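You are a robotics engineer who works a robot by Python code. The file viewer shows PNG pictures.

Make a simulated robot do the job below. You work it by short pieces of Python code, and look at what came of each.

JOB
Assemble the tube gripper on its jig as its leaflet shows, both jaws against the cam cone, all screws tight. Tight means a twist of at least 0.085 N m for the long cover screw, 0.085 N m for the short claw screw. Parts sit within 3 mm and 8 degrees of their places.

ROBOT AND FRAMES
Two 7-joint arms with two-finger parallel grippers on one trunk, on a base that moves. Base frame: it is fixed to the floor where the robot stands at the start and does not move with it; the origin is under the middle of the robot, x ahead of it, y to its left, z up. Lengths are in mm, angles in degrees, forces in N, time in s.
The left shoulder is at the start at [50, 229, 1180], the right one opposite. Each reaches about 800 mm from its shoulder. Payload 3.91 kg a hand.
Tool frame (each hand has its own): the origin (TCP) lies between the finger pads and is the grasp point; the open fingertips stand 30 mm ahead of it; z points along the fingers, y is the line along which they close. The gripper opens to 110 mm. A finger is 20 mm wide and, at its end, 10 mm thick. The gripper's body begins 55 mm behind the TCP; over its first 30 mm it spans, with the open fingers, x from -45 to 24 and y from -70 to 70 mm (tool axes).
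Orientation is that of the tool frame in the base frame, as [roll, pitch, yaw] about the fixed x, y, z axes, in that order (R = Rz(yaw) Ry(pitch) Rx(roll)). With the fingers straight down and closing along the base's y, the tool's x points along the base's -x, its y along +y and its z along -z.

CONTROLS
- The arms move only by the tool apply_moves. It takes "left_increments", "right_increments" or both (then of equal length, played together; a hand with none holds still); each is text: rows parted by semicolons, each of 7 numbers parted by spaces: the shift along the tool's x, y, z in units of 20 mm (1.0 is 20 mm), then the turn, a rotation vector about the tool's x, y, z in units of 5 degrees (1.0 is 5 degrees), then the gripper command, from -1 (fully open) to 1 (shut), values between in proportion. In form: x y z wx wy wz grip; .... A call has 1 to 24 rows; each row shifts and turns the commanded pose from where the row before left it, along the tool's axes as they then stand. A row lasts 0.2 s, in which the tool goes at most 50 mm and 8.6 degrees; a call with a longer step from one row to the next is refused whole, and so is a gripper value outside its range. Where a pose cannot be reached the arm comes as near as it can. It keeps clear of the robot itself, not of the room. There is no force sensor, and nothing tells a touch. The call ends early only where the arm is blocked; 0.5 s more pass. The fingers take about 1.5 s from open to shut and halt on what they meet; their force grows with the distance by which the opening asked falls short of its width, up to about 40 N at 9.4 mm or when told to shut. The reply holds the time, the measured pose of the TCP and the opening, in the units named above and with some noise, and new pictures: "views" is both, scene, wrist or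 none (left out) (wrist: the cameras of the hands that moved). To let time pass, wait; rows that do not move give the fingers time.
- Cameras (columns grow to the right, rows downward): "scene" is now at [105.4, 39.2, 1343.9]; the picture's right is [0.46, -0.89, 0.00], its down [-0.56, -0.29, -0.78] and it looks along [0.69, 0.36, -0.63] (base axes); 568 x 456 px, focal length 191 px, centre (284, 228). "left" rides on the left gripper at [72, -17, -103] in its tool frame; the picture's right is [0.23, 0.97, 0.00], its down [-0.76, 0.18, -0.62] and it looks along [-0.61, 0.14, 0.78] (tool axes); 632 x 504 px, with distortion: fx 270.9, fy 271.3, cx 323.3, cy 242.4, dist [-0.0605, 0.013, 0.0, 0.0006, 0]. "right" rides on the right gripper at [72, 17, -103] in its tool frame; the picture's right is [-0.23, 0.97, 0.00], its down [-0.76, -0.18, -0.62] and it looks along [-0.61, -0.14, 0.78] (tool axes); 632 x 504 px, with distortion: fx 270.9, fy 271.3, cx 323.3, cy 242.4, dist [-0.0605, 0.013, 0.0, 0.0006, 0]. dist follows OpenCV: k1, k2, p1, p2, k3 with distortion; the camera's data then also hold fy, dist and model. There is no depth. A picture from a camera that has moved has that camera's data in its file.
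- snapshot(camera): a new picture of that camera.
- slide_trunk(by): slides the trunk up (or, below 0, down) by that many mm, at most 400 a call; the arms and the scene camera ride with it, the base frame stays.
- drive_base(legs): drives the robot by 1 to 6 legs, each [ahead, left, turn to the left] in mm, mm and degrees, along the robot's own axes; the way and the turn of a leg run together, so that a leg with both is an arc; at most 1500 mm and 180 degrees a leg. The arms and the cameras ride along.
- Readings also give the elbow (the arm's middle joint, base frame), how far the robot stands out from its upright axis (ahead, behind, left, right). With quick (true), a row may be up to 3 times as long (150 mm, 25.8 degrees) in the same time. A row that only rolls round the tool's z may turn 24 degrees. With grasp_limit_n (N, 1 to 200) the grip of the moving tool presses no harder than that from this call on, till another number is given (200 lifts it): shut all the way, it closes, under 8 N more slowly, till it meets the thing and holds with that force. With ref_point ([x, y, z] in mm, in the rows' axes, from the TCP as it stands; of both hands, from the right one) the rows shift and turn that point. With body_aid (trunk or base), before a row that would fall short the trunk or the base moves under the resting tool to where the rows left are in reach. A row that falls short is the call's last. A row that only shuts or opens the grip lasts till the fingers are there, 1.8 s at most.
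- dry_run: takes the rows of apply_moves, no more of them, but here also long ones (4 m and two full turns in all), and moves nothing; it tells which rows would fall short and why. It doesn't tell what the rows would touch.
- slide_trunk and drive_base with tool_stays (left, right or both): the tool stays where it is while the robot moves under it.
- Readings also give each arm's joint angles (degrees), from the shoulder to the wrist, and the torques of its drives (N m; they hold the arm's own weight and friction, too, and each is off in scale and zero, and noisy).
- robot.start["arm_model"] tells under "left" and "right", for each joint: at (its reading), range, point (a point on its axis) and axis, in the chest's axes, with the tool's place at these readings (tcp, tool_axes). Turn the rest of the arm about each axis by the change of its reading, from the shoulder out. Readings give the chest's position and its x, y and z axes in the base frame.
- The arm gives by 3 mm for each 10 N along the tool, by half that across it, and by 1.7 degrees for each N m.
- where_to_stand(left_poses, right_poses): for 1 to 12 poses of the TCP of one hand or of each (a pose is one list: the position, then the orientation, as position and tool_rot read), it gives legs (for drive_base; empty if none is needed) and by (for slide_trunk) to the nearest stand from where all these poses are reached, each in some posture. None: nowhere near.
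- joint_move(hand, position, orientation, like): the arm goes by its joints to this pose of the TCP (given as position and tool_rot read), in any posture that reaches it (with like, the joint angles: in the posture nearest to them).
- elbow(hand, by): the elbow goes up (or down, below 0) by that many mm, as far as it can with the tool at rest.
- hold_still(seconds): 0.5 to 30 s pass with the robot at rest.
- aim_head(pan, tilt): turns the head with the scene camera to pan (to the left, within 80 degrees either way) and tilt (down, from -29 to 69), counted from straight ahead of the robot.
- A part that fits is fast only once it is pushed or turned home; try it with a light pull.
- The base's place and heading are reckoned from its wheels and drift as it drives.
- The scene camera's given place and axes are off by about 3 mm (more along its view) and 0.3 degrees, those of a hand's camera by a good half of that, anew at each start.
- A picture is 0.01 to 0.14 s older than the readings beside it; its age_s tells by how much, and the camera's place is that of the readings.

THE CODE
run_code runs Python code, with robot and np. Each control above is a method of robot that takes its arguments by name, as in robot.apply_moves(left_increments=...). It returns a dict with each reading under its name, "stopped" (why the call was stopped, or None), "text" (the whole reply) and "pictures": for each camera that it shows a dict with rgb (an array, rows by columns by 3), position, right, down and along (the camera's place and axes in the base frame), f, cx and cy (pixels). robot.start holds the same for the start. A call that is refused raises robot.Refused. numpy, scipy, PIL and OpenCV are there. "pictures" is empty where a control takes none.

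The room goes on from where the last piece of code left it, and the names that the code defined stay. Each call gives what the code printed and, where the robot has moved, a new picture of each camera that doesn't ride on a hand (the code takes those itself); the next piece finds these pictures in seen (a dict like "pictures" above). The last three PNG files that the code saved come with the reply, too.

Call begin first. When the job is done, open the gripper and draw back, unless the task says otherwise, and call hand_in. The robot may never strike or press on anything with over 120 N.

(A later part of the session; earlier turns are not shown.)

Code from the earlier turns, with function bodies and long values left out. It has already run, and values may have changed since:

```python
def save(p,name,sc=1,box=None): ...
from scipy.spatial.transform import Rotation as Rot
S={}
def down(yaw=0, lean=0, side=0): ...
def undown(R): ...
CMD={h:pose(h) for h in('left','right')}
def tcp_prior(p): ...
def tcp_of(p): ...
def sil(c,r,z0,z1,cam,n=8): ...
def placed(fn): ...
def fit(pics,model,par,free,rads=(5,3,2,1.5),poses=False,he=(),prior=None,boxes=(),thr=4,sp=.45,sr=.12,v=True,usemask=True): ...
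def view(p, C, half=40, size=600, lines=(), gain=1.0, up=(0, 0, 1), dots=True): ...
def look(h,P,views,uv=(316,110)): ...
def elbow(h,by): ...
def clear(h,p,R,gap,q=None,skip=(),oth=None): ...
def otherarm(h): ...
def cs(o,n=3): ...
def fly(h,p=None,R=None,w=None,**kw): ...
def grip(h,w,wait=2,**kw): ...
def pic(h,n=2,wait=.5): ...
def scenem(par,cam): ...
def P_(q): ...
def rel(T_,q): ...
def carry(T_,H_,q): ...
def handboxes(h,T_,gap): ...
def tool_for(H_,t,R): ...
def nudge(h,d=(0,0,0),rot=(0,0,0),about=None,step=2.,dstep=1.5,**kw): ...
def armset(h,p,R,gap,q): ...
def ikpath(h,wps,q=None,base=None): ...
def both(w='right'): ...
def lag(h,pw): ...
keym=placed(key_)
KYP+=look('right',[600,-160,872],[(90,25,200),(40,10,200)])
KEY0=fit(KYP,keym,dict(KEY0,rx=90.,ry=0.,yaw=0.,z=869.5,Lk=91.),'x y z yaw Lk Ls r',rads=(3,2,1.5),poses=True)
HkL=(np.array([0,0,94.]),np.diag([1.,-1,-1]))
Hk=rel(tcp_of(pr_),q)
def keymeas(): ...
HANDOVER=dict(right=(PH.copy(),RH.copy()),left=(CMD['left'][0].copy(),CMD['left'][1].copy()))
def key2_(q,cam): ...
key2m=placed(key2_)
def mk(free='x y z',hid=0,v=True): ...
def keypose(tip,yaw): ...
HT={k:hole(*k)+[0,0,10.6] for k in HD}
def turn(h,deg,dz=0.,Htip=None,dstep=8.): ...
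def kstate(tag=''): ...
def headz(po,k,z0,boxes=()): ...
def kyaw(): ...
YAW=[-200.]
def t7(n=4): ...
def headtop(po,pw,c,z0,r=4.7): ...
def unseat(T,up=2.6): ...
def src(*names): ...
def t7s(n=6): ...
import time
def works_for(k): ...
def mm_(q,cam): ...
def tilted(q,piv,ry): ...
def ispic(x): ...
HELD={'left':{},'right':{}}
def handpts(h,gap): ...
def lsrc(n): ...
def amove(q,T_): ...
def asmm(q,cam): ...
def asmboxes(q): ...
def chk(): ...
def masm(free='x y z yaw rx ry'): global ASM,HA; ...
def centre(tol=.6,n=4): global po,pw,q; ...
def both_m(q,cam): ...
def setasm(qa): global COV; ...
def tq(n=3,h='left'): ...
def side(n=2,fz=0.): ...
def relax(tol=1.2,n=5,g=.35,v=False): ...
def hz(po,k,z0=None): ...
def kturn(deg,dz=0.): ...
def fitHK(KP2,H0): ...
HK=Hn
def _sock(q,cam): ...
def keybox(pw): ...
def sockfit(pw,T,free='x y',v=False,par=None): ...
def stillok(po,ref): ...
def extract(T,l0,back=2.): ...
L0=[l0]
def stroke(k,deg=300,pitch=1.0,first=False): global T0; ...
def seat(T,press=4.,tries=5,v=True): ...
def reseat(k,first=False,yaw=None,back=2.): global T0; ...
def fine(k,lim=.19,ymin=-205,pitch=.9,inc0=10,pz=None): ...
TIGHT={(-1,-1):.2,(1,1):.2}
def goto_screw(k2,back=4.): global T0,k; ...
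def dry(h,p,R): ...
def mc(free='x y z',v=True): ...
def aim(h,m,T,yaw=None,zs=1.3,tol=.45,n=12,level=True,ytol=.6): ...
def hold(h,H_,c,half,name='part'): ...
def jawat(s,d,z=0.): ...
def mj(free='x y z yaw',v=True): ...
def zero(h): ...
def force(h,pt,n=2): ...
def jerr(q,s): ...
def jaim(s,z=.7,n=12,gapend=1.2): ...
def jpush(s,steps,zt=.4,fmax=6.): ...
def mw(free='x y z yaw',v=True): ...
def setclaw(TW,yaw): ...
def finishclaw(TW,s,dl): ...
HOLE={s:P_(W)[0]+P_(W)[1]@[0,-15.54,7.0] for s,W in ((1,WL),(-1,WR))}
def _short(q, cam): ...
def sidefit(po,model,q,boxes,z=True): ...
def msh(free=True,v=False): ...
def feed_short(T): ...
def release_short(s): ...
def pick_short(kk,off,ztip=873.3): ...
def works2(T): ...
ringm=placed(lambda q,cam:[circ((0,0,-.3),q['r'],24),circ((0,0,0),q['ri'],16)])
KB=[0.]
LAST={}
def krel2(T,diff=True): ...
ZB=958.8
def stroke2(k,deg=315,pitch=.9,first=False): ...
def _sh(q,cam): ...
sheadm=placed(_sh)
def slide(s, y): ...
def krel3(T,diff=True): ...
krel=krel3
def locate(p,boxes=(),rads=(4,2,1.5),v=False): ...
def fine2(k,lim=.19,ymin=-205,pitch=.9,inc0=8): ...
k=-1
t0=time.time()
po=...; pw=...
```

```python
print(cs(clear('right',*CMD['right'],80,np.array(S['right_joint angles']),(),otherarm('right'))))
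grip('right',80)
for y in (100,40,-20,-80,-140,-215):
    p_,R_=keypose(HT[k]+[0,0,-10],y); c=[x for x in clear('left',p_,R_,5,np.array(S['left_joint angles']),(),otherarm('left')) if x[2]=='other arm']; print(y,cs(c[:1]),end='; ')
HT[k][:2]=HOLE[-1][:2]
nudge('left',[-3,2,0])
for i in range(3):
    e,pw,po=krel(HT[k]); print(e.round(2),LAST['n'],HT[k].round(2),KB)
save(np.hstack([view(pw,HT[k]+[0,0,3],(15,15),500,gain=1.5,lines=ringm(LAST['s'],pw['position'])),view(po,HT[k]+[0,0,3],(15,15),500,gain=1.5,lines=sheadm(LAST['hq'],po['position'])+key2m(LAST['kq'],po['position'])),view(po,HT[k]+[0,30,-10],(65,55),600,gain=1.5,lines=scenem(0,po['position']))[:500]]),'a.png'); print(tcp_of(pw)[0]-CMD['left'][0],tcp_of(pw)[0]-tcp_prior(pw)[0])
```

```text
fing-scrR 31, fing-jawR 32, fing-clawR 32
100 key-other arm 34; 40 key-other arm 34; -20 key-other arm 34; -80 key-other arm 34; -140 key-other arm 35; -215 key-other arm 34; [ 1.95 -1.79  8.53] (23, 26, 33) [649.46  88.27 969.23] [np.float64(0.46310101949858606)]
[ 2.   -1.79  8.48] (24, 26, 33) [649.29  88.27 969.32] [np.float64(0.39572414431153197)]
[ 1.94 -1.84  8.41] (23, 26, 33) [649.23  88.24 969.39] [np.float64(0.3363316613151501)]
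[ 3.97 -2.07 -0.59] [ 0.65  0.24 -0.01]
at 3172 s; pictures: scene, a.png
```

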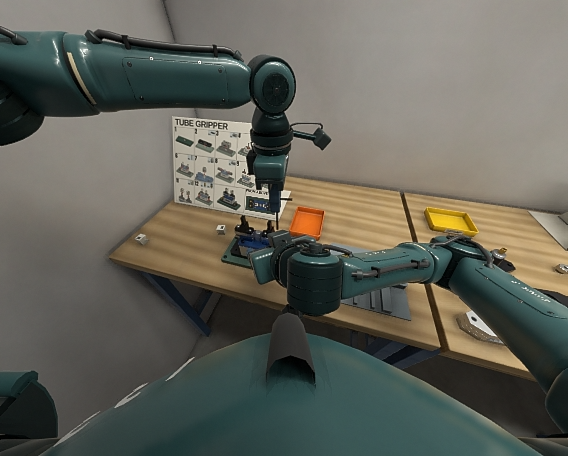

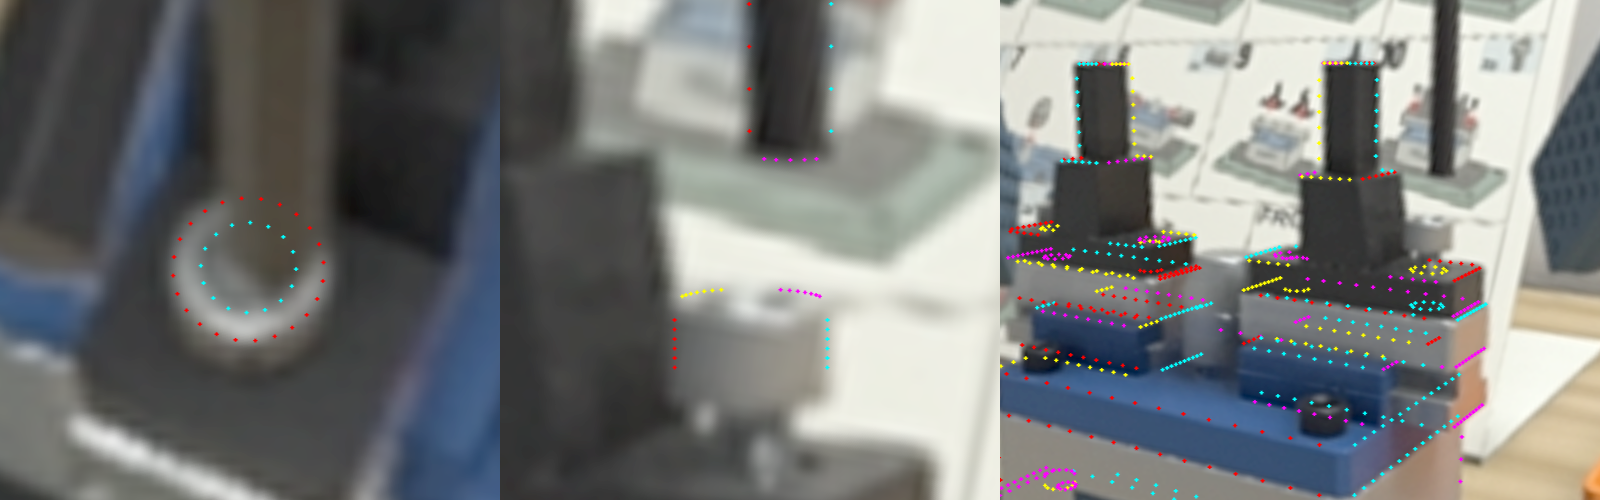

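```python
def _sh(q,cam):
    o=np.zeros(3); return sil(o,q['r'],-1.2,-4.8,cam,7)
sheadm=placed(_sh)
HT[k][2]=ZB+10.15
t0=time.time(); save(stroke2(k,pitch=.55,first=True),'a.png'); print(time.time()-t0, KB)
```

```text
-1 [648.9  88.6 968.5] 
  [-0.9 -0.4 -0.7] head 10.1 lag 2.8 F 0.3 t7 0.02 
  [-0.1  0.4 -0.5] head 9.9 lag 3.1 F 0.3 t7 0.01 
  [ 0.7  0.4 -0.8] head 9.8 lag 2.7 F 1.8 t7 -0.01 
  [ 0.4 -0.4 -0.4] head 9.7 lag 3.1 F 2.5 t7 0.01
229.7690646648407 [np.float64(0.5022271575844931)]
at 3194 s; pictures: scene, a.png
```

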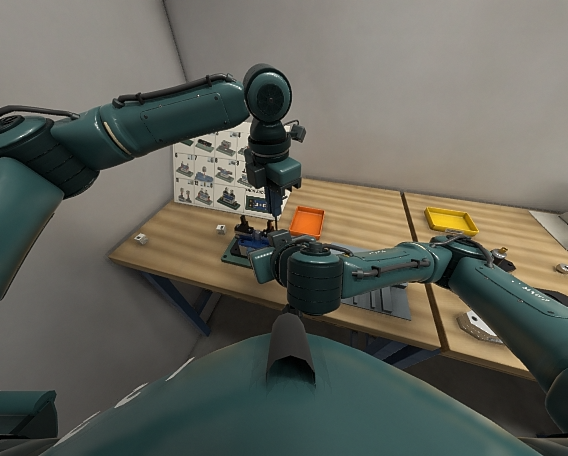

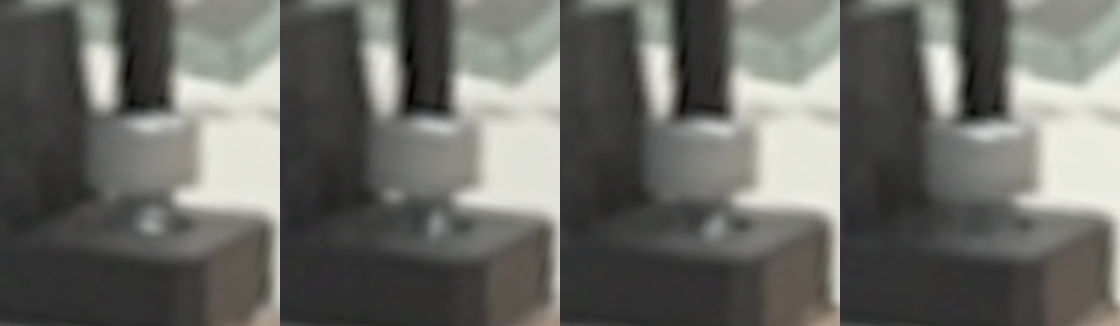

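```python
t0=time.time(); save(stroke2(k,pitch=1.0),'a.png'); print(time.time()-t0, KB, S['chest position'])
```

```text
head seen 9.67, reckoned 9.67
   missed [0.4 0.1 0.1] [-0.16 -0.67 -0.23] lag 3.3
-1 [649.3  88.3 967.6] 
  [-0.5 -0.3 -1.5] head 9.5 lag 2.0 F 0.5 t7 -0.01 
  [-0.3  0.1 -0.8] head 9.3 lag 2.7 F 1.3 t7 0.00 
  [ 0.8  0.1 -1. ] head 9.0 lag 2.4 F 0.7 t7 -0.01 
  [ 0.4 -0.4 -0.2] head 8.8 lag 3.3 F 0.9 t7 0.01
392.3498339653015 [np.float64(0.3857096616874664)] [235.5, 23.4, 1155.2]
at 3244 s; pictures: scene, a.png
```

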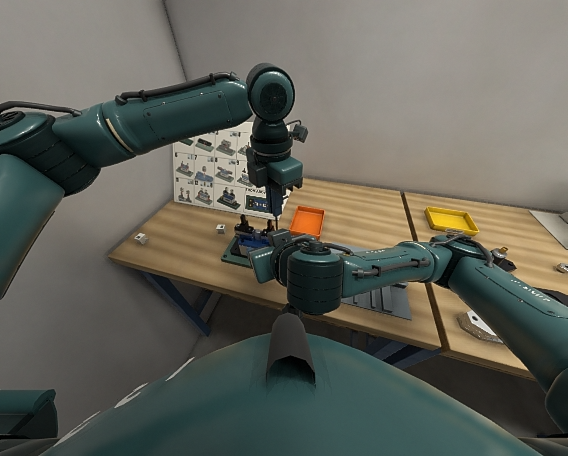

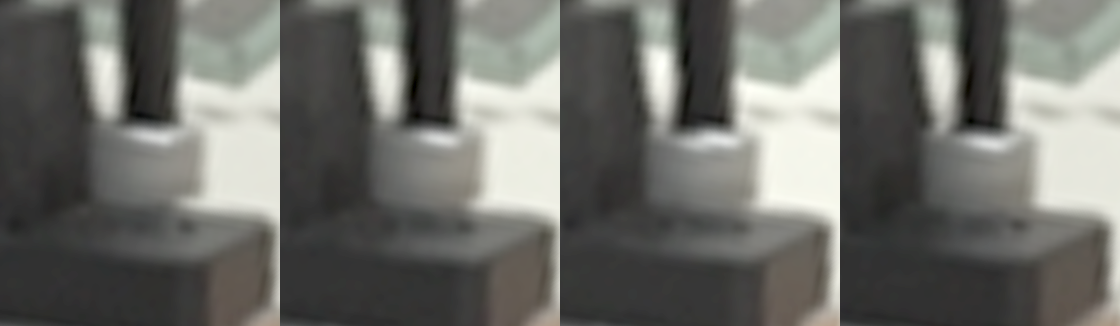

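```python
t0=time.time(); save(stroke2(k,pitch=1.0),'a.png'); print(time.time()-t0, KB, S['chest position'])
```

```text
head seen 8.79, reckoned 8.79
-1 [649.1  88.3 966.7] 
  [-0.5 -0.3 -0.9] head 8.6 lag 2.6 F 1.5 t7 0.00 
  [-0.1  0.3 -0.2] head 8.4 lag 3.3 F 0.4 t7 0.03 
  [ 0.8  0.4 -0.5] head 8.2 lag 2.9 F 0.9 t7 0.04 
  [ 0.4 -0.3 -1.1] head 7.9 lag 2.4 F 1.9 t7 0.00
245.6530270576477 [np.float64(0.6549964785822443)] [236.2, 22.5, 1162.4]
at 3277 s; pictures: scene, a.png
```

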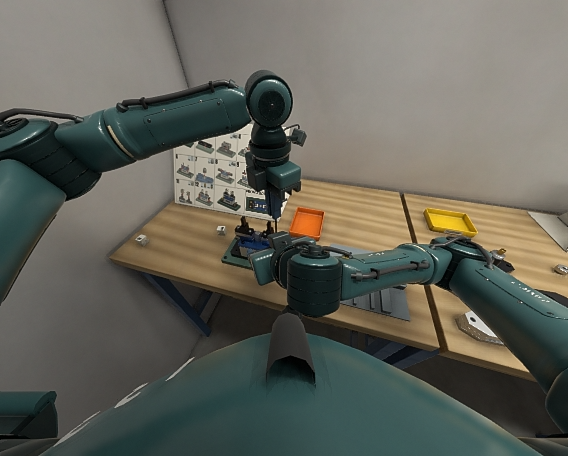

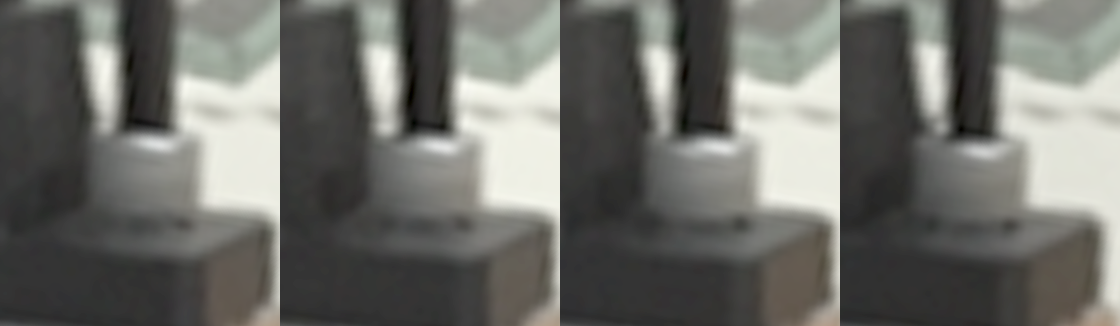

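```python
t0=time.time(); save(stroke2(k,pitch=1.0),'a.png'); print(time.time()-t0, KB, S['chest position'])
```

```text
head seen 7.92, reckoned 7.92
-1 [648.9  89.  965.8] 
  [-0.5 -0.4 -0.8] head 7.7 lag 2.7 F 1.1 t7 -0.00 
  [ 0.   0.1 -3.4] head 7.5 lag 0.1 F 0.2 t7 -0.01 
  [ 0.8  0.3 -2.9] head 7.3 lag 3.4 F 0.2 t7 -0.01 
  [ 0.5 -0.1 -3.2] head 7.0 lag 3.1 F 2.1 t7 -0.02
299.5021789073944 [np.float64(0.234418743722589)] [236.4, 22.7, 1158.9]
at 3320 s; pictures: scene, a.png
```

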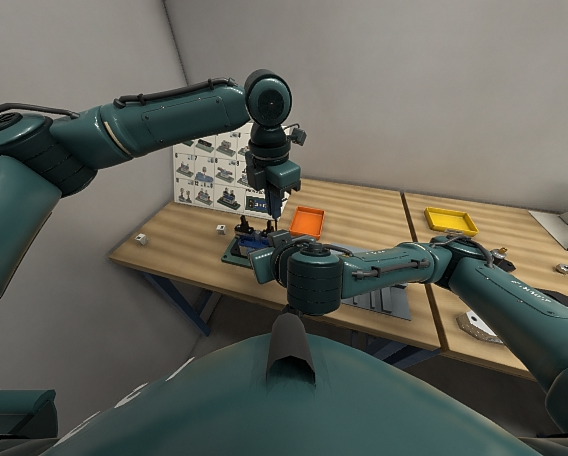

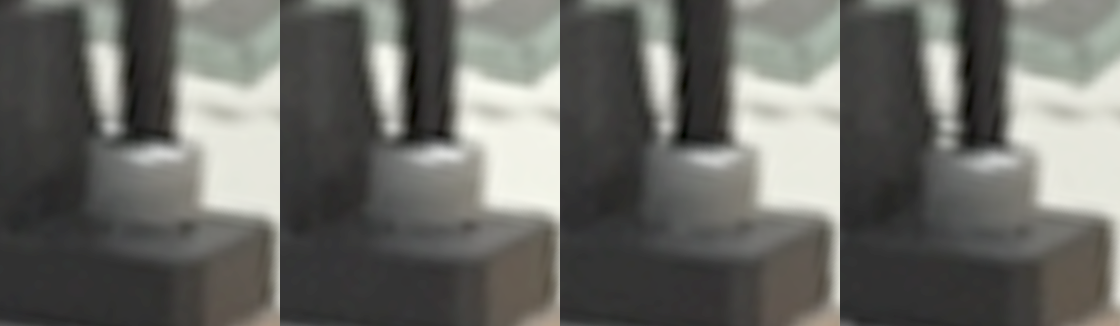

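```python
t0=time.time(); save(stroke2(k,deg=300,pitch=1.0),'a.png'); print(time.time()-t0, YAW)
```

```text
head seen 7.04, reckoned 7.04
-1 [649.1  88.9 965. ] 
  [-0.7 -0.2 -2.9] head 6.9 lag 0.6 F 1.7 t7 0.01 
  [-0.1  0.1 -3.1] head 6.7 lag 2.7 F 1.8 t7 0.01 
  [ 0.6  0.5 -3. ] head 6.4 lag 2.8 F 1.0 t7 -0.01 
  [ 0.4 -0.1 -3.2] head 6.2 lag 2.6 F 1.5 t7 -0.02
319.0968472957611 [-200.0]
at 3359 s; pictures: scene, a.png
```

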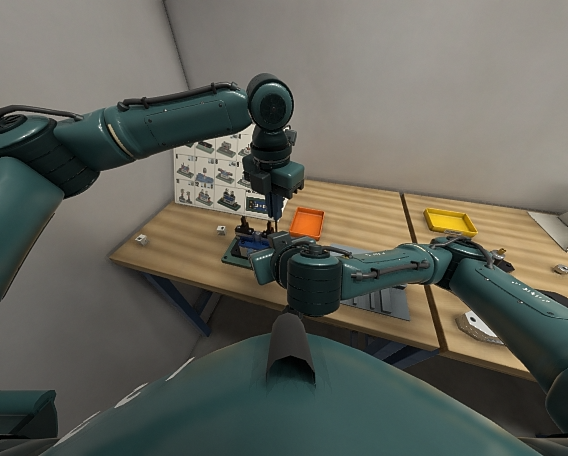

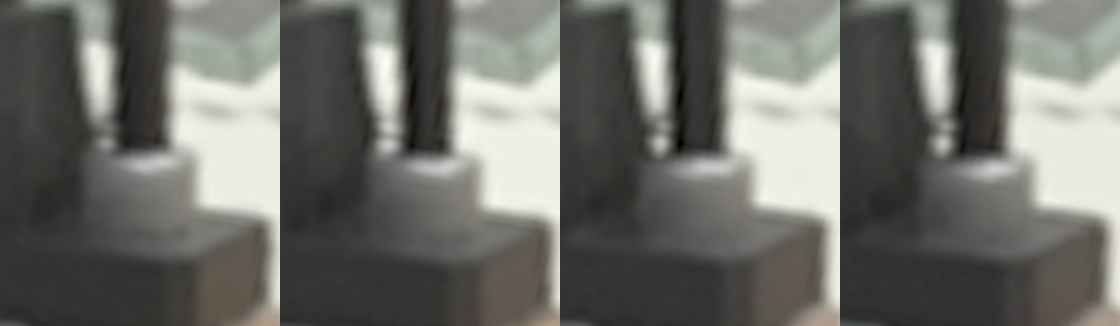

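```python
t0=time.time(); y0=YAW[0]; extract(HT[k],L0[0],2.); kturn(y0+250-YAW[0]); e,L0[0],top_=seat(HT[k],press=3.5); print(e,YAW,time.time()-t0)
```

```text
[-0.71 -0.68 -2.19] [50.0] 113.19259119033813
at 3378 s; pictures: scene
```

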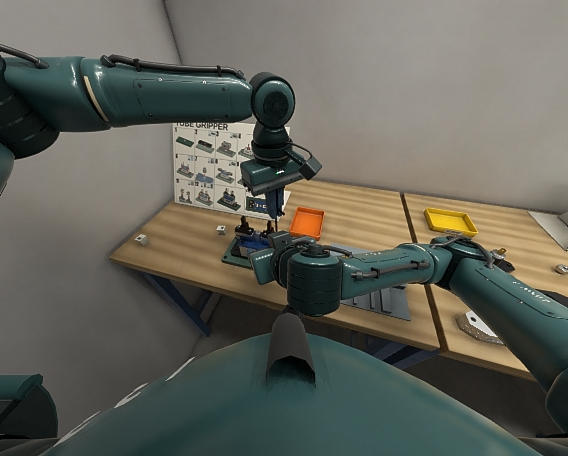

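```python
t0=time.time(); save(fine2(k,ymin=-200,inc0=10),'a.png'); print(time.time()-t0)
```

```text
40:-0.08/-0.02 30:-0.06/-0.04 [z -2.8 lag 0.8] 20:-0.14/-0.11 [z -2.5 lag 3.8] 13:-0.13/-0.07 6:-0.12/-0.09 -1:-0.17/-0.11 -8:-0.15/-0.14 -15:-0.16/-0.14 [z -2.8 lag 3.5] -22:-0.16/-0.14 -29:-0.19/-0.20 -33:-0.17/-0.17 -37:-0.24/-0.17 -41:-0.22/-0.19 -45:-0.24/-0.20
end [ 0.4  0.3 -2.4] lag 3.9 (array([ 0.71, -0.05]), np.float64(-0.158)) head 6.21
294.5296103954315
at 3406 s; pictures: scene, a.png
```

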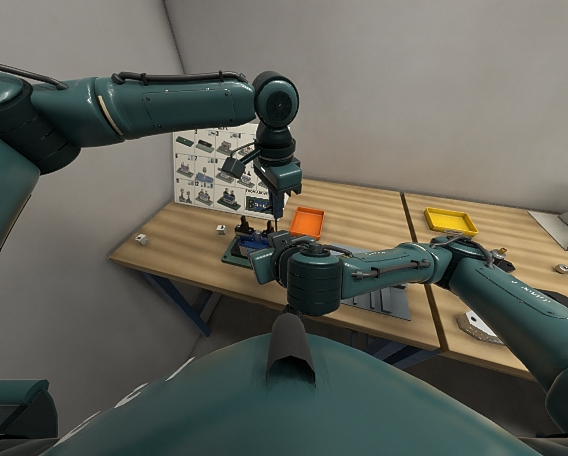

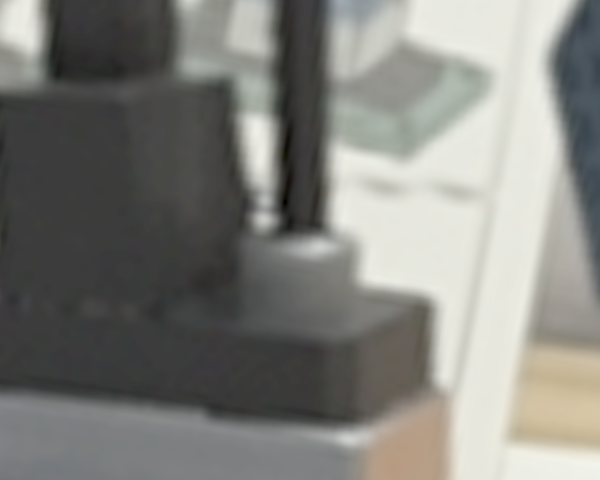

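```python
TIGHT[-1]=.2
extract(HT[k],L0[0],4.); nudge('left',[0,-3,12],step=3); nudge('left',[0,-6,45],step=6)
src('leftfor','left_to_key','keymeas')
print(HANDOVER); print('Hk',Hk); print('HkL',HkL); print({k_:round(float(v),2) for k_,v in KEY0.items() if np.isscalar(v)}); print(HK)
```

```text
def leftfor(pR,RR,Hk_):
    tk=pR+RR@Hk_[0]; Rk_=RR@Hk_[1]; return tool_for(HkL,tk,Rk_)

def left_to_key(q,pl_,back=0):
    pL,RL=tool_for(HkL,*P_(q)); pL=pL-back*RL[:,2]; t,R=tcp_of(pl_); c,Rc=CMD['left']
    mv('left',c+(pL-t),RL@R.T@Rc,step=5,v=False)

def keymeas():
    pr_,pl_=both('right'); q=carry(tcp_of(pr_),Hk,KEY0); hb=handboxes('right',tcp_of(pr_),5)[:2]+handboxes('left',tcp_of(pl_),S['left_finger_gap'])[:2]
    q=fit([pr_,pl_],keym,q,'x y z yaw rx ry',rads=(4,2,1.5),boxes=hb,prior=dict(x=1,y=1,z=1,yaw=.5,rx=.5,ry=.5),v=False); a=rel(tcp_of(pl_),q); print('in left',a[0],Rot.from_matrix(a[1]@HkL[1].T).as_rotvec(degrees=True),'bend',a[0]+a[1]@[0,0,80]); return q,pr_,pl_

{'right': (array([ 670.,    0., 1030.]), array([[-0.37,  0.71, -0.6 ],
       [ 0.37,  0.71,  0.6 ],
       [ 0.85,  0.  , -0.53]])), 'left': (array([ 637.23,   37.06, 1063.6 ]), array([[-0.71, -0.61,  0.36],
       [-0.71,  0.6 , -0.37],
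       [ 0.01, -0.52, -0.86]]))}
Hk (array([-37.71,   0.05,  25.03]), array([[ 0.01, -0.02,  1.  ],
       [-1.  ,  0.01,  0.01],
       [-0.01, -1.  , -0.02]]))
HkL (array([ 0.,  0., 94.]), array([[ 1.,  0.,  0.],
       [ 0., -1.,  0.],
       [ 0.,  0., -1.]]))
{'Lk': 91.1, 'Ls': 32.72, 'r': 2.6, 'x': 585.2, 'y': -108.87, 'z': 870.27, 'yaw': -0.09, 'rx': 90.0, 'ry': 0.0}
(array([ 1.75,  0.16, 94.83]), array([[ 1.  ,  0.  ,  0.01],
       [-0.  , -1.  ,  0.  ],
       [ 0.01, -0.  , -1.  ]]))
at 3414 s; pictures: scene
```

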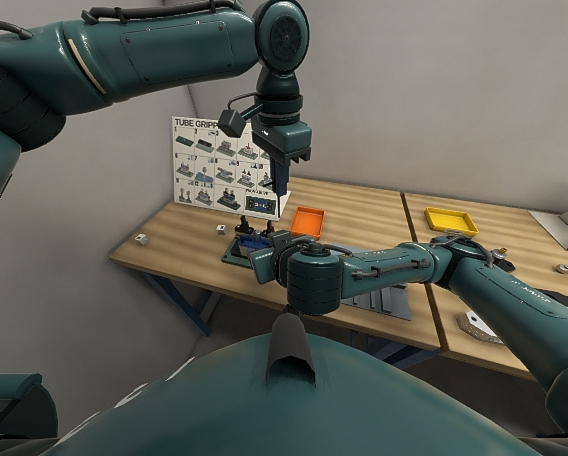

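```python
PH,RH=HANDOVER['right']; tk=PH+RH@Hk[0]; Rk_=RH@Hk[1]; pL,RL=tool_for(HK,tk,Rk_); print(pL,undown(RL))
wpR=[(np.array([600,10,1020.]),down(38,45)),(np.array([690,-110,1050.]),down(20,10)),(np.array([730,-90,1070.]),down(-45,-25)),(PH-70*RH[:,2],RH),(PH,RH)]
for i in range(1,len(wpR)+1):
    q_,e_=ikpath('right',wpR[:i]); print('R',wpR[i-1][0].round(),q_.round(),round(e_))
wpL=[(np.array([640,110,1130.]),down(20,0)),(pL+[0,0,30],RL),(pL,RL)]
for i in range(1,len(wpL)+1):
    q_,e_=ikpath('left',wpL[:i]); print('L',wpL[i-1][0].round(),q_.round(),round(e_),cs(clear('left',*wpL[i-1],5,q_)))
qL=q_; qR=ikpath('right',wpR)[0]; print(cs(clear('right',PH,RH,22,qR,(),armset('left',pL,RL,5,qL)),5))
```

```text
[ 637.27   37.71 1066.15] [ 45.01  -1.22 -30.9 ]
R [ 600.   10. 1020.] [  63.   30.  -67.  142.   36. -101.   69.] 2
R [ 690. -110. 1050.] [  70.   42.  -50.  117.   78. -115.   60.] 0
R [ 730.  -90. 1070.] [  73.   37.  -47.   88.   99. -113.  114.] -1
R [ 712.  -42. 1067.] [  62.   32.  -39.   79.  118. -104.  112.] -1
R [ 670.    0. 1030.] [ 56.  30. -42.  88. 114. -96. 115.] -1
L [ 640.  110. 1130.] [118.  20. -97.  90. 116. -93.  74.] 20 key-postR 35, - 99, - 99
L [ 637.   38. 1096.] [115.  27. -98. 112. 100. -57. 116.] 20 - 99, - 99, - 99
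L [ 637.   38. 1066.] [ 113.   27. -101.  113.   95.  -53.  118.] 20 key-jawR 81, key-scrR 82, key-clawR 82
fing-other arm 11, upper-other 13, fore-other 35, body-other arm 66, cam-other arm 68
at 3414 s; pictures: none, as the robot has not moved
```

```python
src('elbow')
fly('left',[640,120,1140],down(-45,0),cl=10)
fly('right',[600,20,1010],down(45,48),cl=15,w=24); print(S['right_joint angles'],S['right_elbow'])
fly('right',[680,-60,1030],down(45,25),cl=15); print(S['right_joint angles'],S['right_elbow'])
elbow('right',120); print(S['right_joint angles'],S['right_elbow'])
wpR=[(np.array([690,-110,1040.]),down(20,5)),(np.array([730,-90,1060.]),down(-45,-25)),(PH-70*RH[:,2],RH),(PH,RH)]
for i in range(1,len(wpR)+1):
    q_,e_=ikpath('right',wpR[:i]); print('R',wpR[i-1][0].round(),q_.round(),round(e_),cs(clear('right',*wpR[i-1],22,q_)))
```

```text
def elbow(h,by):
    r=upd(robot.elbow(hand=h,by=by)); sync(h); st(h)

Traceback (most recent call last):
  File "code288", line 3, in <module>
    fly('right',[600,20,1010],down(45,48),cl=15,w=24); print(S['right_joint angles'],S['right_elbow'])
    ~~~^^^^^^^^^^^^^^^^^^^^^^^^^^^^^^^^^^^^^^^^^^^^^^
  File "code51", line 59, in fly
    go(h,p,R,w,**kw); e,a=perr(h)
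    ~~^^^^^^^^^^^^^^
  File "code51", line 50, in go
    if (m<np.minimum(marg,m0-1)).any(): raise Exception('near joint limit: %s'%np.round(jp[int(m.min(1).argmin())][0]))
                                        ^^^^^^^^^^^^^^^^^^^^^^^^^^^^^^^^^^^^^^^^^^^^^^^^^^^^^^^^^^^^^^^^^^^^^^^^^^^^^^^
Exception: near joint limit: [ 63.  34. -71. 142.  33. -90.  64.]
at 3416 s; pictures: scene
```

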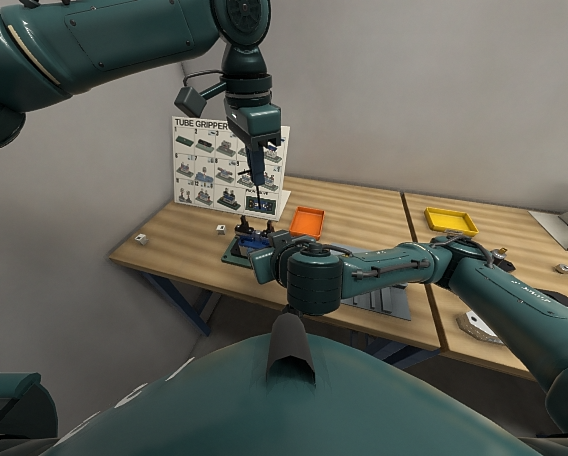

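```python
grip('right',24)
fly('right',[590,55,1030],down(42,42),cl=15); print(S['right_joint angles'],S['right_elbow'])
fly('right',[640,10,1040],down(45,30),cl=15); print(S['right_joint angles'],S['right_elbow'])
fly('right',[690,-60,1030],down(45,22),cl=15); print(S['right_joint angles'],S['right_elbow'])
elbow('right',120); print(S['right_joint angles'],S['right_elbow'])
wpR=[(np.array([690,-110,1040.]),down(20,5)),(np.array([730,-90,1060.]),down(-45,-25)),(PH-70*RH[:,2],RH),(PH,RH)]
for i in range(1,len(wpR)+1):
    q_,e_=ikpath('right',wpR[:i]); print('R',wpR[i-1][0].round(),q_.round(),round(e_),cs(clear('right',*wpR[i-1],22,q_)))
```

```text
[65.8, 20.2, -67.0, 134.8, 39.7, -103.7, 66.9] [680.1, -75.7, 1044.2]
[67.1, 29.7, -56.8, 127.5, 59.2, -101.5, 52.0] [691.9, -125.8, 1063.0]
[66.4, 41.2, -52.5, 120.9, 69.7, -100.0, 38.1] [694.5, -189.2, 1075.3]
right [ 689.58  -60.04 1031.7 ] [45.12 22.4  -0.1 ] gap 24.0 q [97.5, 48.9, -89.4, 121.0, 82.0, -76.6, 44.1] elb [ 607. -406. 1190.]
[97.5, 48.9, -89.4, 121.0, 82.0, -76.6, 44.1] [697.5, -216.8, 1190.5]
R [ 690. -110. 1040.] [101.  49. -90. 114.  95. -92.  61.] 23 upper-other 186, - 99, - 99
R [ 730.  -90. 1060.] [ 98.  45. -88.  89. 119. -91. 106.] 21 upper-other 180, - 99, - 99
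R [ 712.  -42. 1067.] [ 85.  43. -81.  79. 143. -87.  98.] 21 upper-other 141, fore-other 163, - 99
R [ 670.    0. 1030.] [ 82.  41. -83.  88. 140. -76. 100.] 21 upper-other 124, fore-other 146, fore-sil 188
at 3424 s; pictures: scene
```

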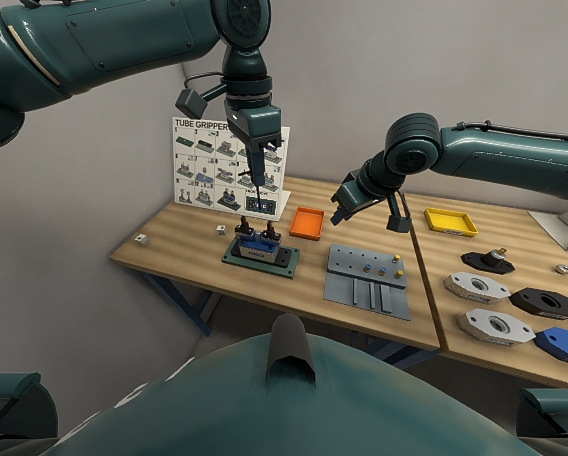

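```python
for p_,R_ in wpR[:3]: fly('right',p_,R_,cl=15)
fly('left',[640,100,1135],down(20,0),cl=12); fly('left',pL+[0,0,25],RL,cl=12); fly('left',pL,RL,cl=12)
fly('right',PH-40*RH[:,2],RH,cl=6,step=8)
def kmeas2():
    pr_,pl_=both('right'); q=carry(tcp_of(pl_),HK,KEY0); hb=handboxes('right',tcp_of(pr_),S['right_finger_gap'])[:2]+handboxes('left',tcp_of(pl_),S['left_finger_gap'])[:2]
    q=fit([pr_],keym,q,'x y z',rads=(5,3,1.5),boxes=hb,prior=dict(x=1.5,y=1.5,z=1.5),v=True); a=rel(tcp_of(pr_),q)
    print('in right',a[0].round(1),'want',Hk[0].round(1),Rot.from_matrix(a[1]@Hk[1].T).as_rotvec(degrees=True).round(1)); return q,a,pr_,pl_
q,a,pr_,pl_=kmeas2()
save(np.hstack([view(p,P_(q)[0]+P_(q)[1]@[0,0,45],(60,60),600,gain=1.5,lines=keym(q,p['position'])) for p in (pr_,pl_)]),'a.png')
```

```text
x=666.89(0.32) y=0.89(0.23) z=983.39(0.35) | n [52] med px [0.13]
in right [-37.5  -2.1  66.6] want [-37.7   0.   25. ] [0.4 0.1 0. ]
at 3442 s; pictures: scene, a.png
```

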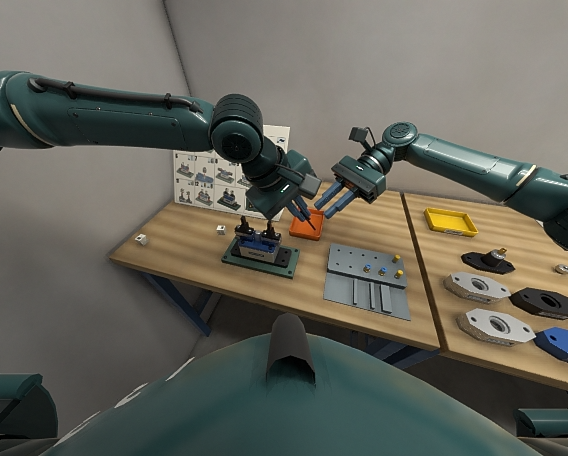

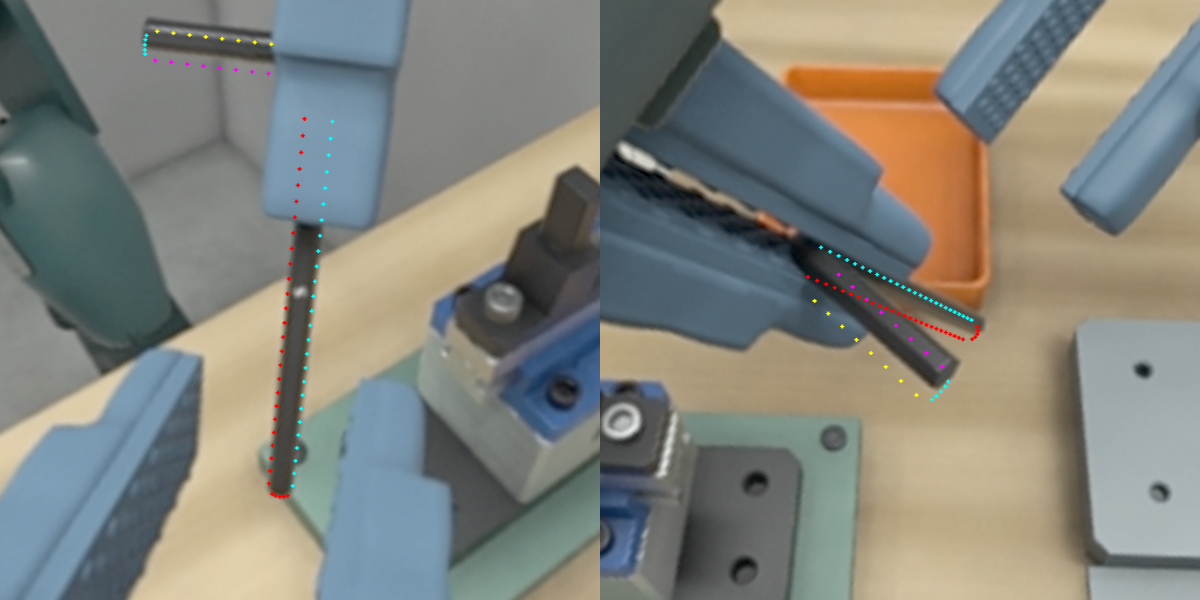

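```python
RR=CMD['right'][1]
nudge('right',RR@[0,a[0][1],25],step=5); q,a,pr_,pl_=kmeas2()
nudge('right',RR@[0,a[0][1]*.8,a[0][2]-22.5],step=3); q,a,pr_,pl_=kmeas2()
save(np.hstack([view(p,P_(q)[0]+P_(q)[1]@[0,0,45],(45,45),600,gain=1.5,lines=keym(q,p['position'])) for p in (pr_,pl_)]),'a.png')
```

```text
x=666.88(0.25) y=-0.12(0.18) z=983.53(0.29) | n [52] med px [0.14]
in right [-37.6  -0.1  43.3] want [-37.7   0.   25. ] [ 0.3  0.1 -0. ]
x=668.05(0.47) y=-0.59(0.32) z=985.56(0.46) | n [46] med px [0.14]
in right [-37.7  -0.4  18.4] want [-37.7   0.   25. ] [0.3 0.1 0. ]
at 3446 s; pictures: scene, a.png
```

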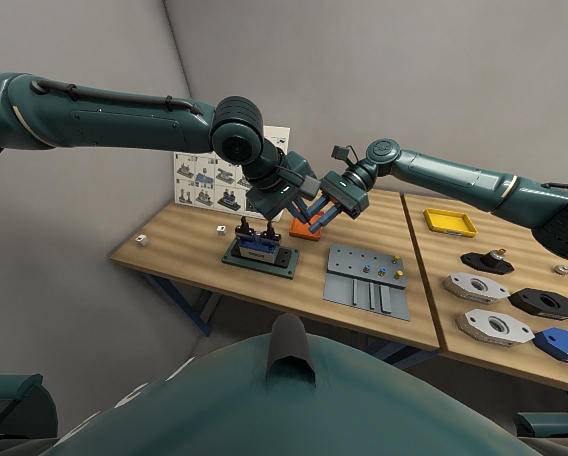

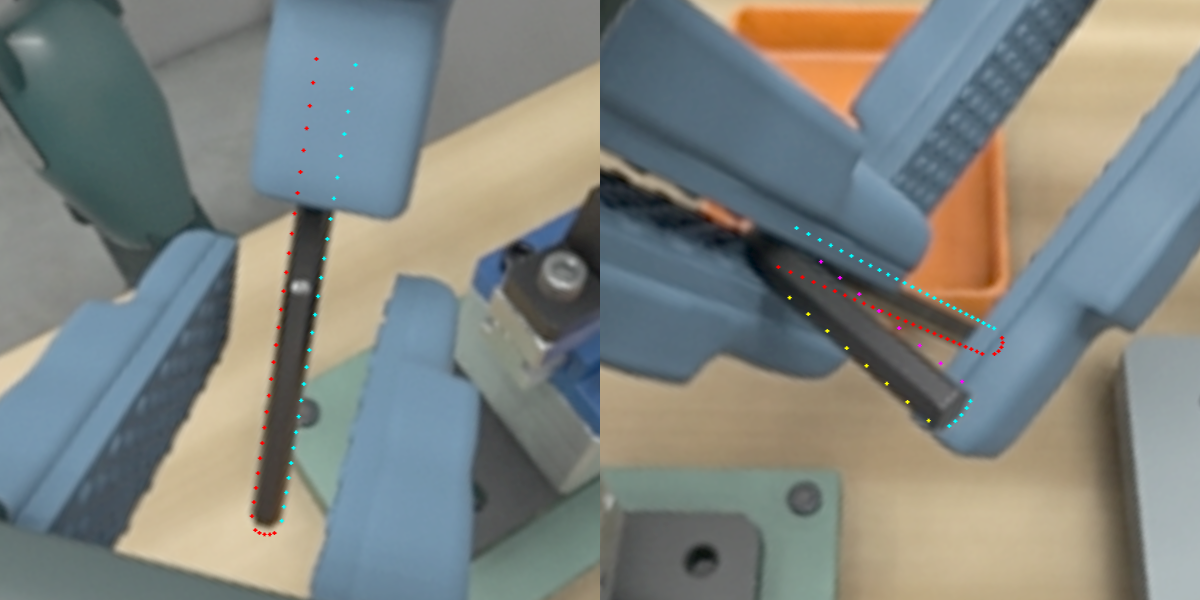

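```python
nudge('right',RR@[0,-.3,-3.2],step=1.5); q,a,pr_,pl_=kmeas2()
grip('right',10,grasp_limit_n=200); g=grip('right',0); print('right gap',g)
q,a,pr_,pl_=kmeas2()
if 3<g<6.5:
    grip('left',10); grip('left',22); HELD['left'].clear(); print(S['left_finger_gap'],S['right_finger_gap'])
    nudge('left',-45*CMD['left'][1][:,2],step=5); fly('left',[630,130,1150],down(20,0),cl=12)
    pr_=pic('right'); Hk2=a; q=fit([pr_],keym,carry(tcp_of(pr_),Hk2,KEY0),'x y z yaw rx ry',rads=(4,2,1.5),boxes=handboxes('right',tcp_of(pr_),5)[:2],prior=dict(x=1,y=1,z=1,yaw=.5,rx=.5,ry=.5)); Hk2=rel(tcp_of(pr_),q); print(Hk2)
    save(view(pr_,P_(q)[0]+P_(q)[1]@[0,0,45],(55,55),700,gain=1.5,lines=keym(q,pr_['position'])),'a.png')
```

```text
x=667.75(0.22) y=0.78(0.15) z=983.32(0.26) | n [49] med px [0.12]
in right [-37.9   0.7  24.2] want [-37.7   0.   25. ] [0.3 0.1 0. ]
right gap 4.7
x=668.28(0.71) y=-0.08(0.40) z=984.10(0.63) | n [12] med px [0.09]
in right [-37.8   0.2  22.8] want [-37.7   0.   25. ] [ 0.5 -0.1 -0.2]
22.4 4.6
x=668.54(0.54) y=-0.56(0.54) z=984.28(0.49) yaw=-133.88(0.44) rx=30.94(0.44) ry=-0.94(0.35) | n [30] med px [0.09]
(array([-37.77,   0.25,  22.38]), array([[ 0.  , -0.02,  1.  ],
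       [-1.  ,  0.02,  0.  ],
       [-0.02, -1.  , -0.02]]))
at 3458 s; pictures: scene, a.png
```

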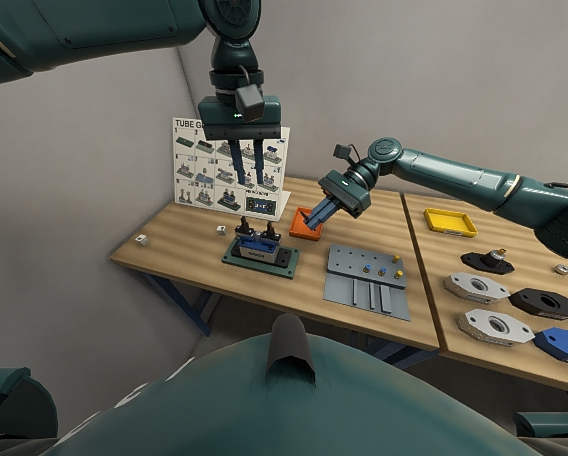

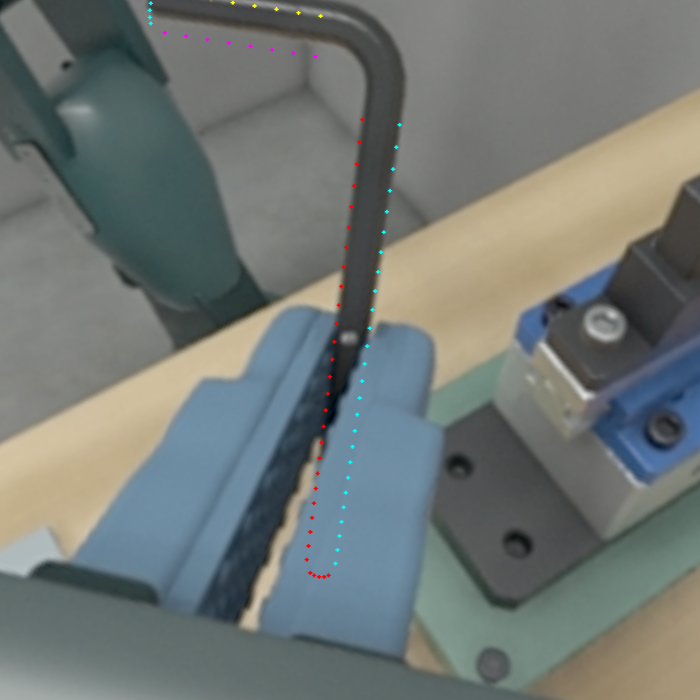

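```python
kp=np.array([[0,0,s] for s in np.arange(0,92,3.)]+[[s,0,91] for s in np.arange(0,34,3.)]); HELD['right']['key']=kp@Hk2[1].T+Hk2[0]
for p_,R_ in [(PH-60*RH[:,2],RH),(np.array([730,-90,1060.]),down(-45,-25)),(np.array([690,-110,1030.]),down(20,0)),(np.array([620,-140,990.]),down(90,0))]:
    fly('right',p_,R_,cl=12)
KT=np.array([585.2,-108.9,867.5]); Rk0=P_(KEY0)[1]; t_,R_=tool_for(Hk2,KT,Rk0); print(t_,undown(R_))
R_=down(90); t_=np.array([584.8,-146.3,890.])
fly('right',t_+[0,0,25],R_,cl=8,step=8); print(S['right_joint angles'])
fly('left',[600,60,1060],down(-70,35),cl=15); fly('left',[570,-10,975],down(-80,50),cl=15); print(S['left_joint angles'])
pr_,pl_=both('right'); q=carry(tcp_of(pr_),Hk2,KEY0)
q=fit([pr_,pl_],keym,q,'x y z',rads=(5,3,1.5),boxes=handboxes('right',tcp_of(pr_),5)[:2],prior=dict(x=2,y=2,z=2))
save(np.hstack([view(p,[595,-160,875],(65,55),700,gain=1.3,lines=keym(q,p['position'])) for p in (pr_,pl_)]),'a.png')
save(np.hstack([view(p,[595,-160,870],(65,55),500,gain=1.3) for p in KYP[:3]]),'b.png')
```

```text
[ 586.02 -147.09  889.15] [90.18  1.09  1.15]
[86.4, 57.1, -100.0, 134.6, 79.4, -81.9, 3.9]
[78.2, 34.3, -90.3, 120.5, 88.8, -39.7, -14.3]
x=583.26(0.09) y=-109.55(0.09) z=893.95(0.33) | n [31, 19] med px [0.1 0.6]
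at 3478 s; pictures: scene, a.png, b.png
```

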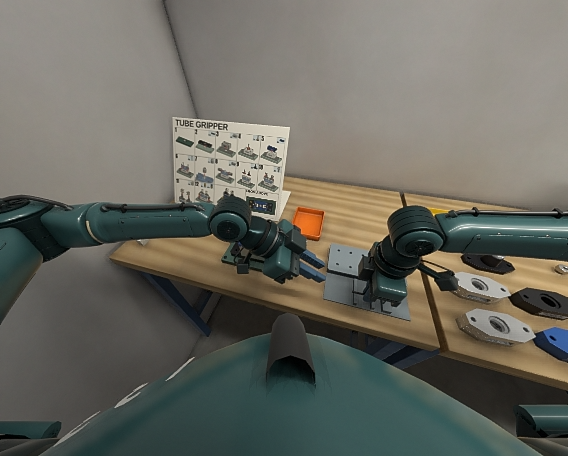

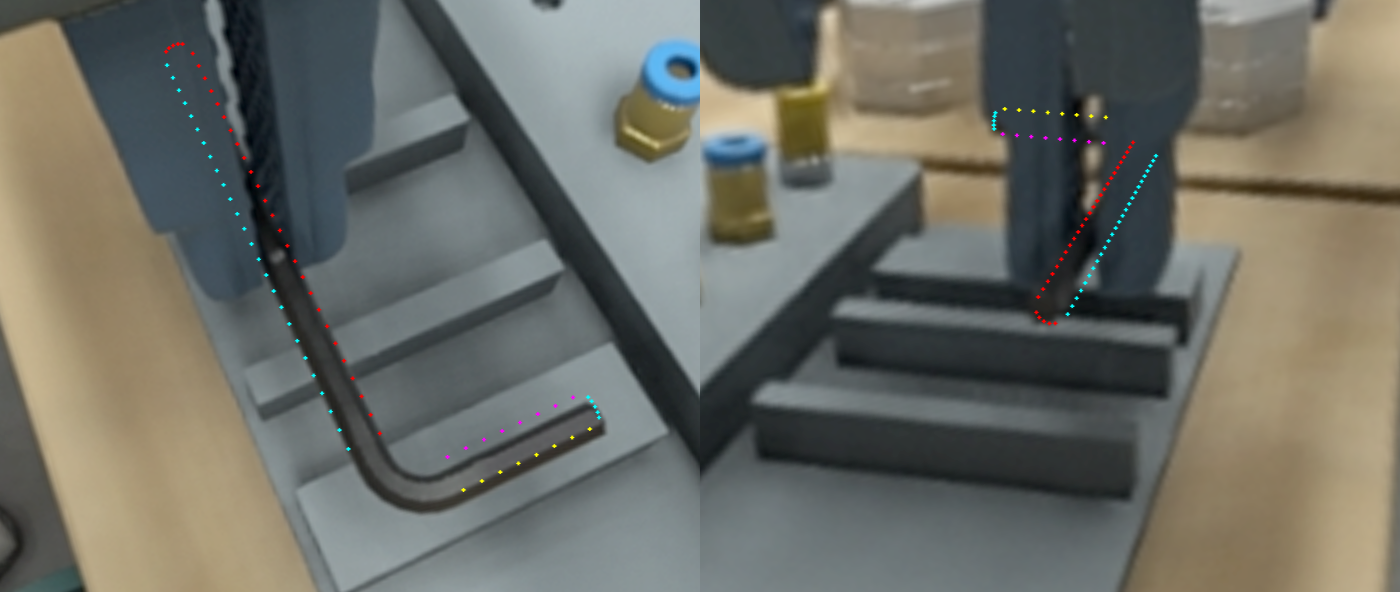

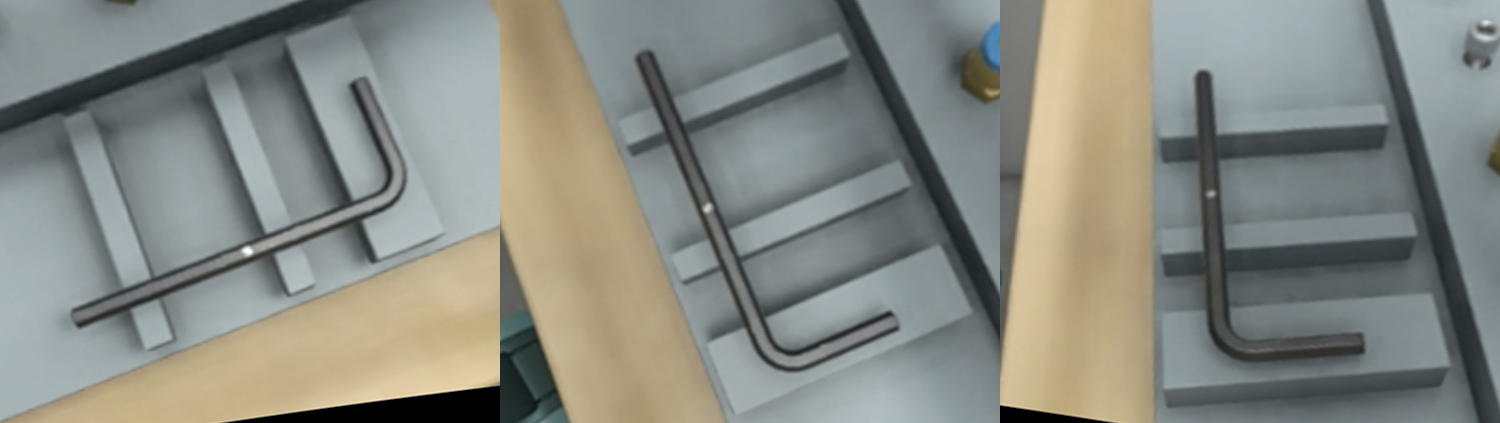

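```python
nudge('right',[1.5,0,-19],step=3)
pr_=pic('right'); l0=lag('right',pr_); ims=[]
for i in range(6):
    nudge('right',[0,0,-2],step=1); pr_,pl_=both('right'); dl=lag('right',pr_)-l0; print(tcp_of(pr_)[0].round(1),round(dl,1)); ims.append(view(pl_,[590,-130,868],(30,22),300,gain=1.4))
    if dl>1.6: break
save(np.hstack(ims),'a.png')
```

```text
[ 585.2 -146.5  893.1] -0.3
[ 586.  -145.6  892. ] 0.5
[ 585.4 -146.6  890.6] 1.1
[ 585.5 -146.5  890.5] 3.0
at 3484 s; pictures: scene, a.png
```

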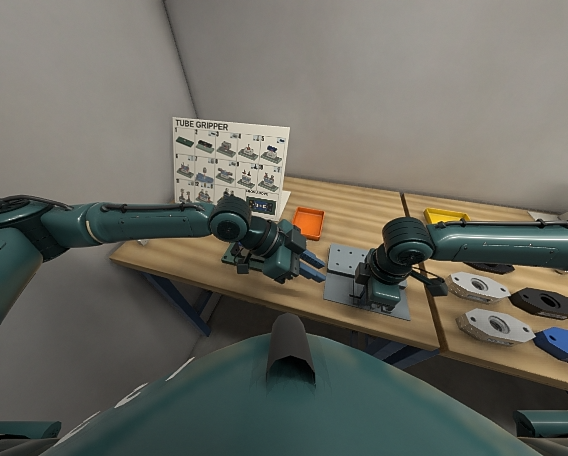

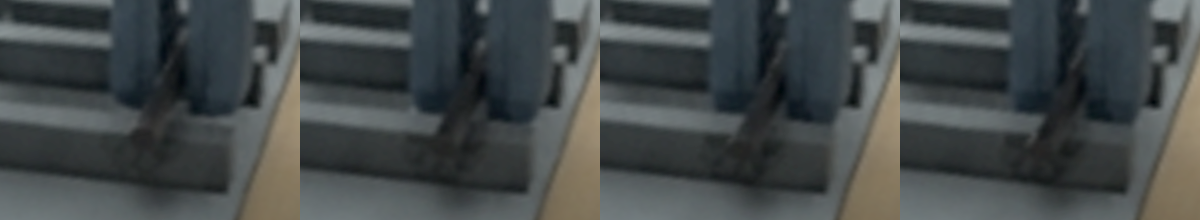

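```python
nudge('right',[0,0,2],step=1); grip('right',10); grip('right',20); HELD['right'].clear(); nudge('right',[0,0,20],step=3); nudge('right',[10,0,45],step=8)
pr_=pic('right'); im=view(pr_,[595,-160,870],(65,55),500,gain=1.3)
fly('right',[680,-100,1020],down(70,10),cl=12)
fly('left',[575,40,1060],down(-70,35),cl=15); fly('left',[620,200,1090],down(-30,10),cl=15,w=50)
PP2=look('left',[720,293,865],[(-20,15,210),(30,20,190),(-70,25,190)])
save(np.hstack([view(p,[720,293,865],(35,35),500,gain=1.) for p in PP2]),'a.png'); save(im,'b.png'); print(S['left_joint angles'],S['left_elbow'])
```

```text
[84.3, 40.4, -88.3, 69.8, 107.8, -73.5, -59.8] [270.1, 534.6, 1143.9]
at 3508 s; pictures: scene, a.png, b.png
```

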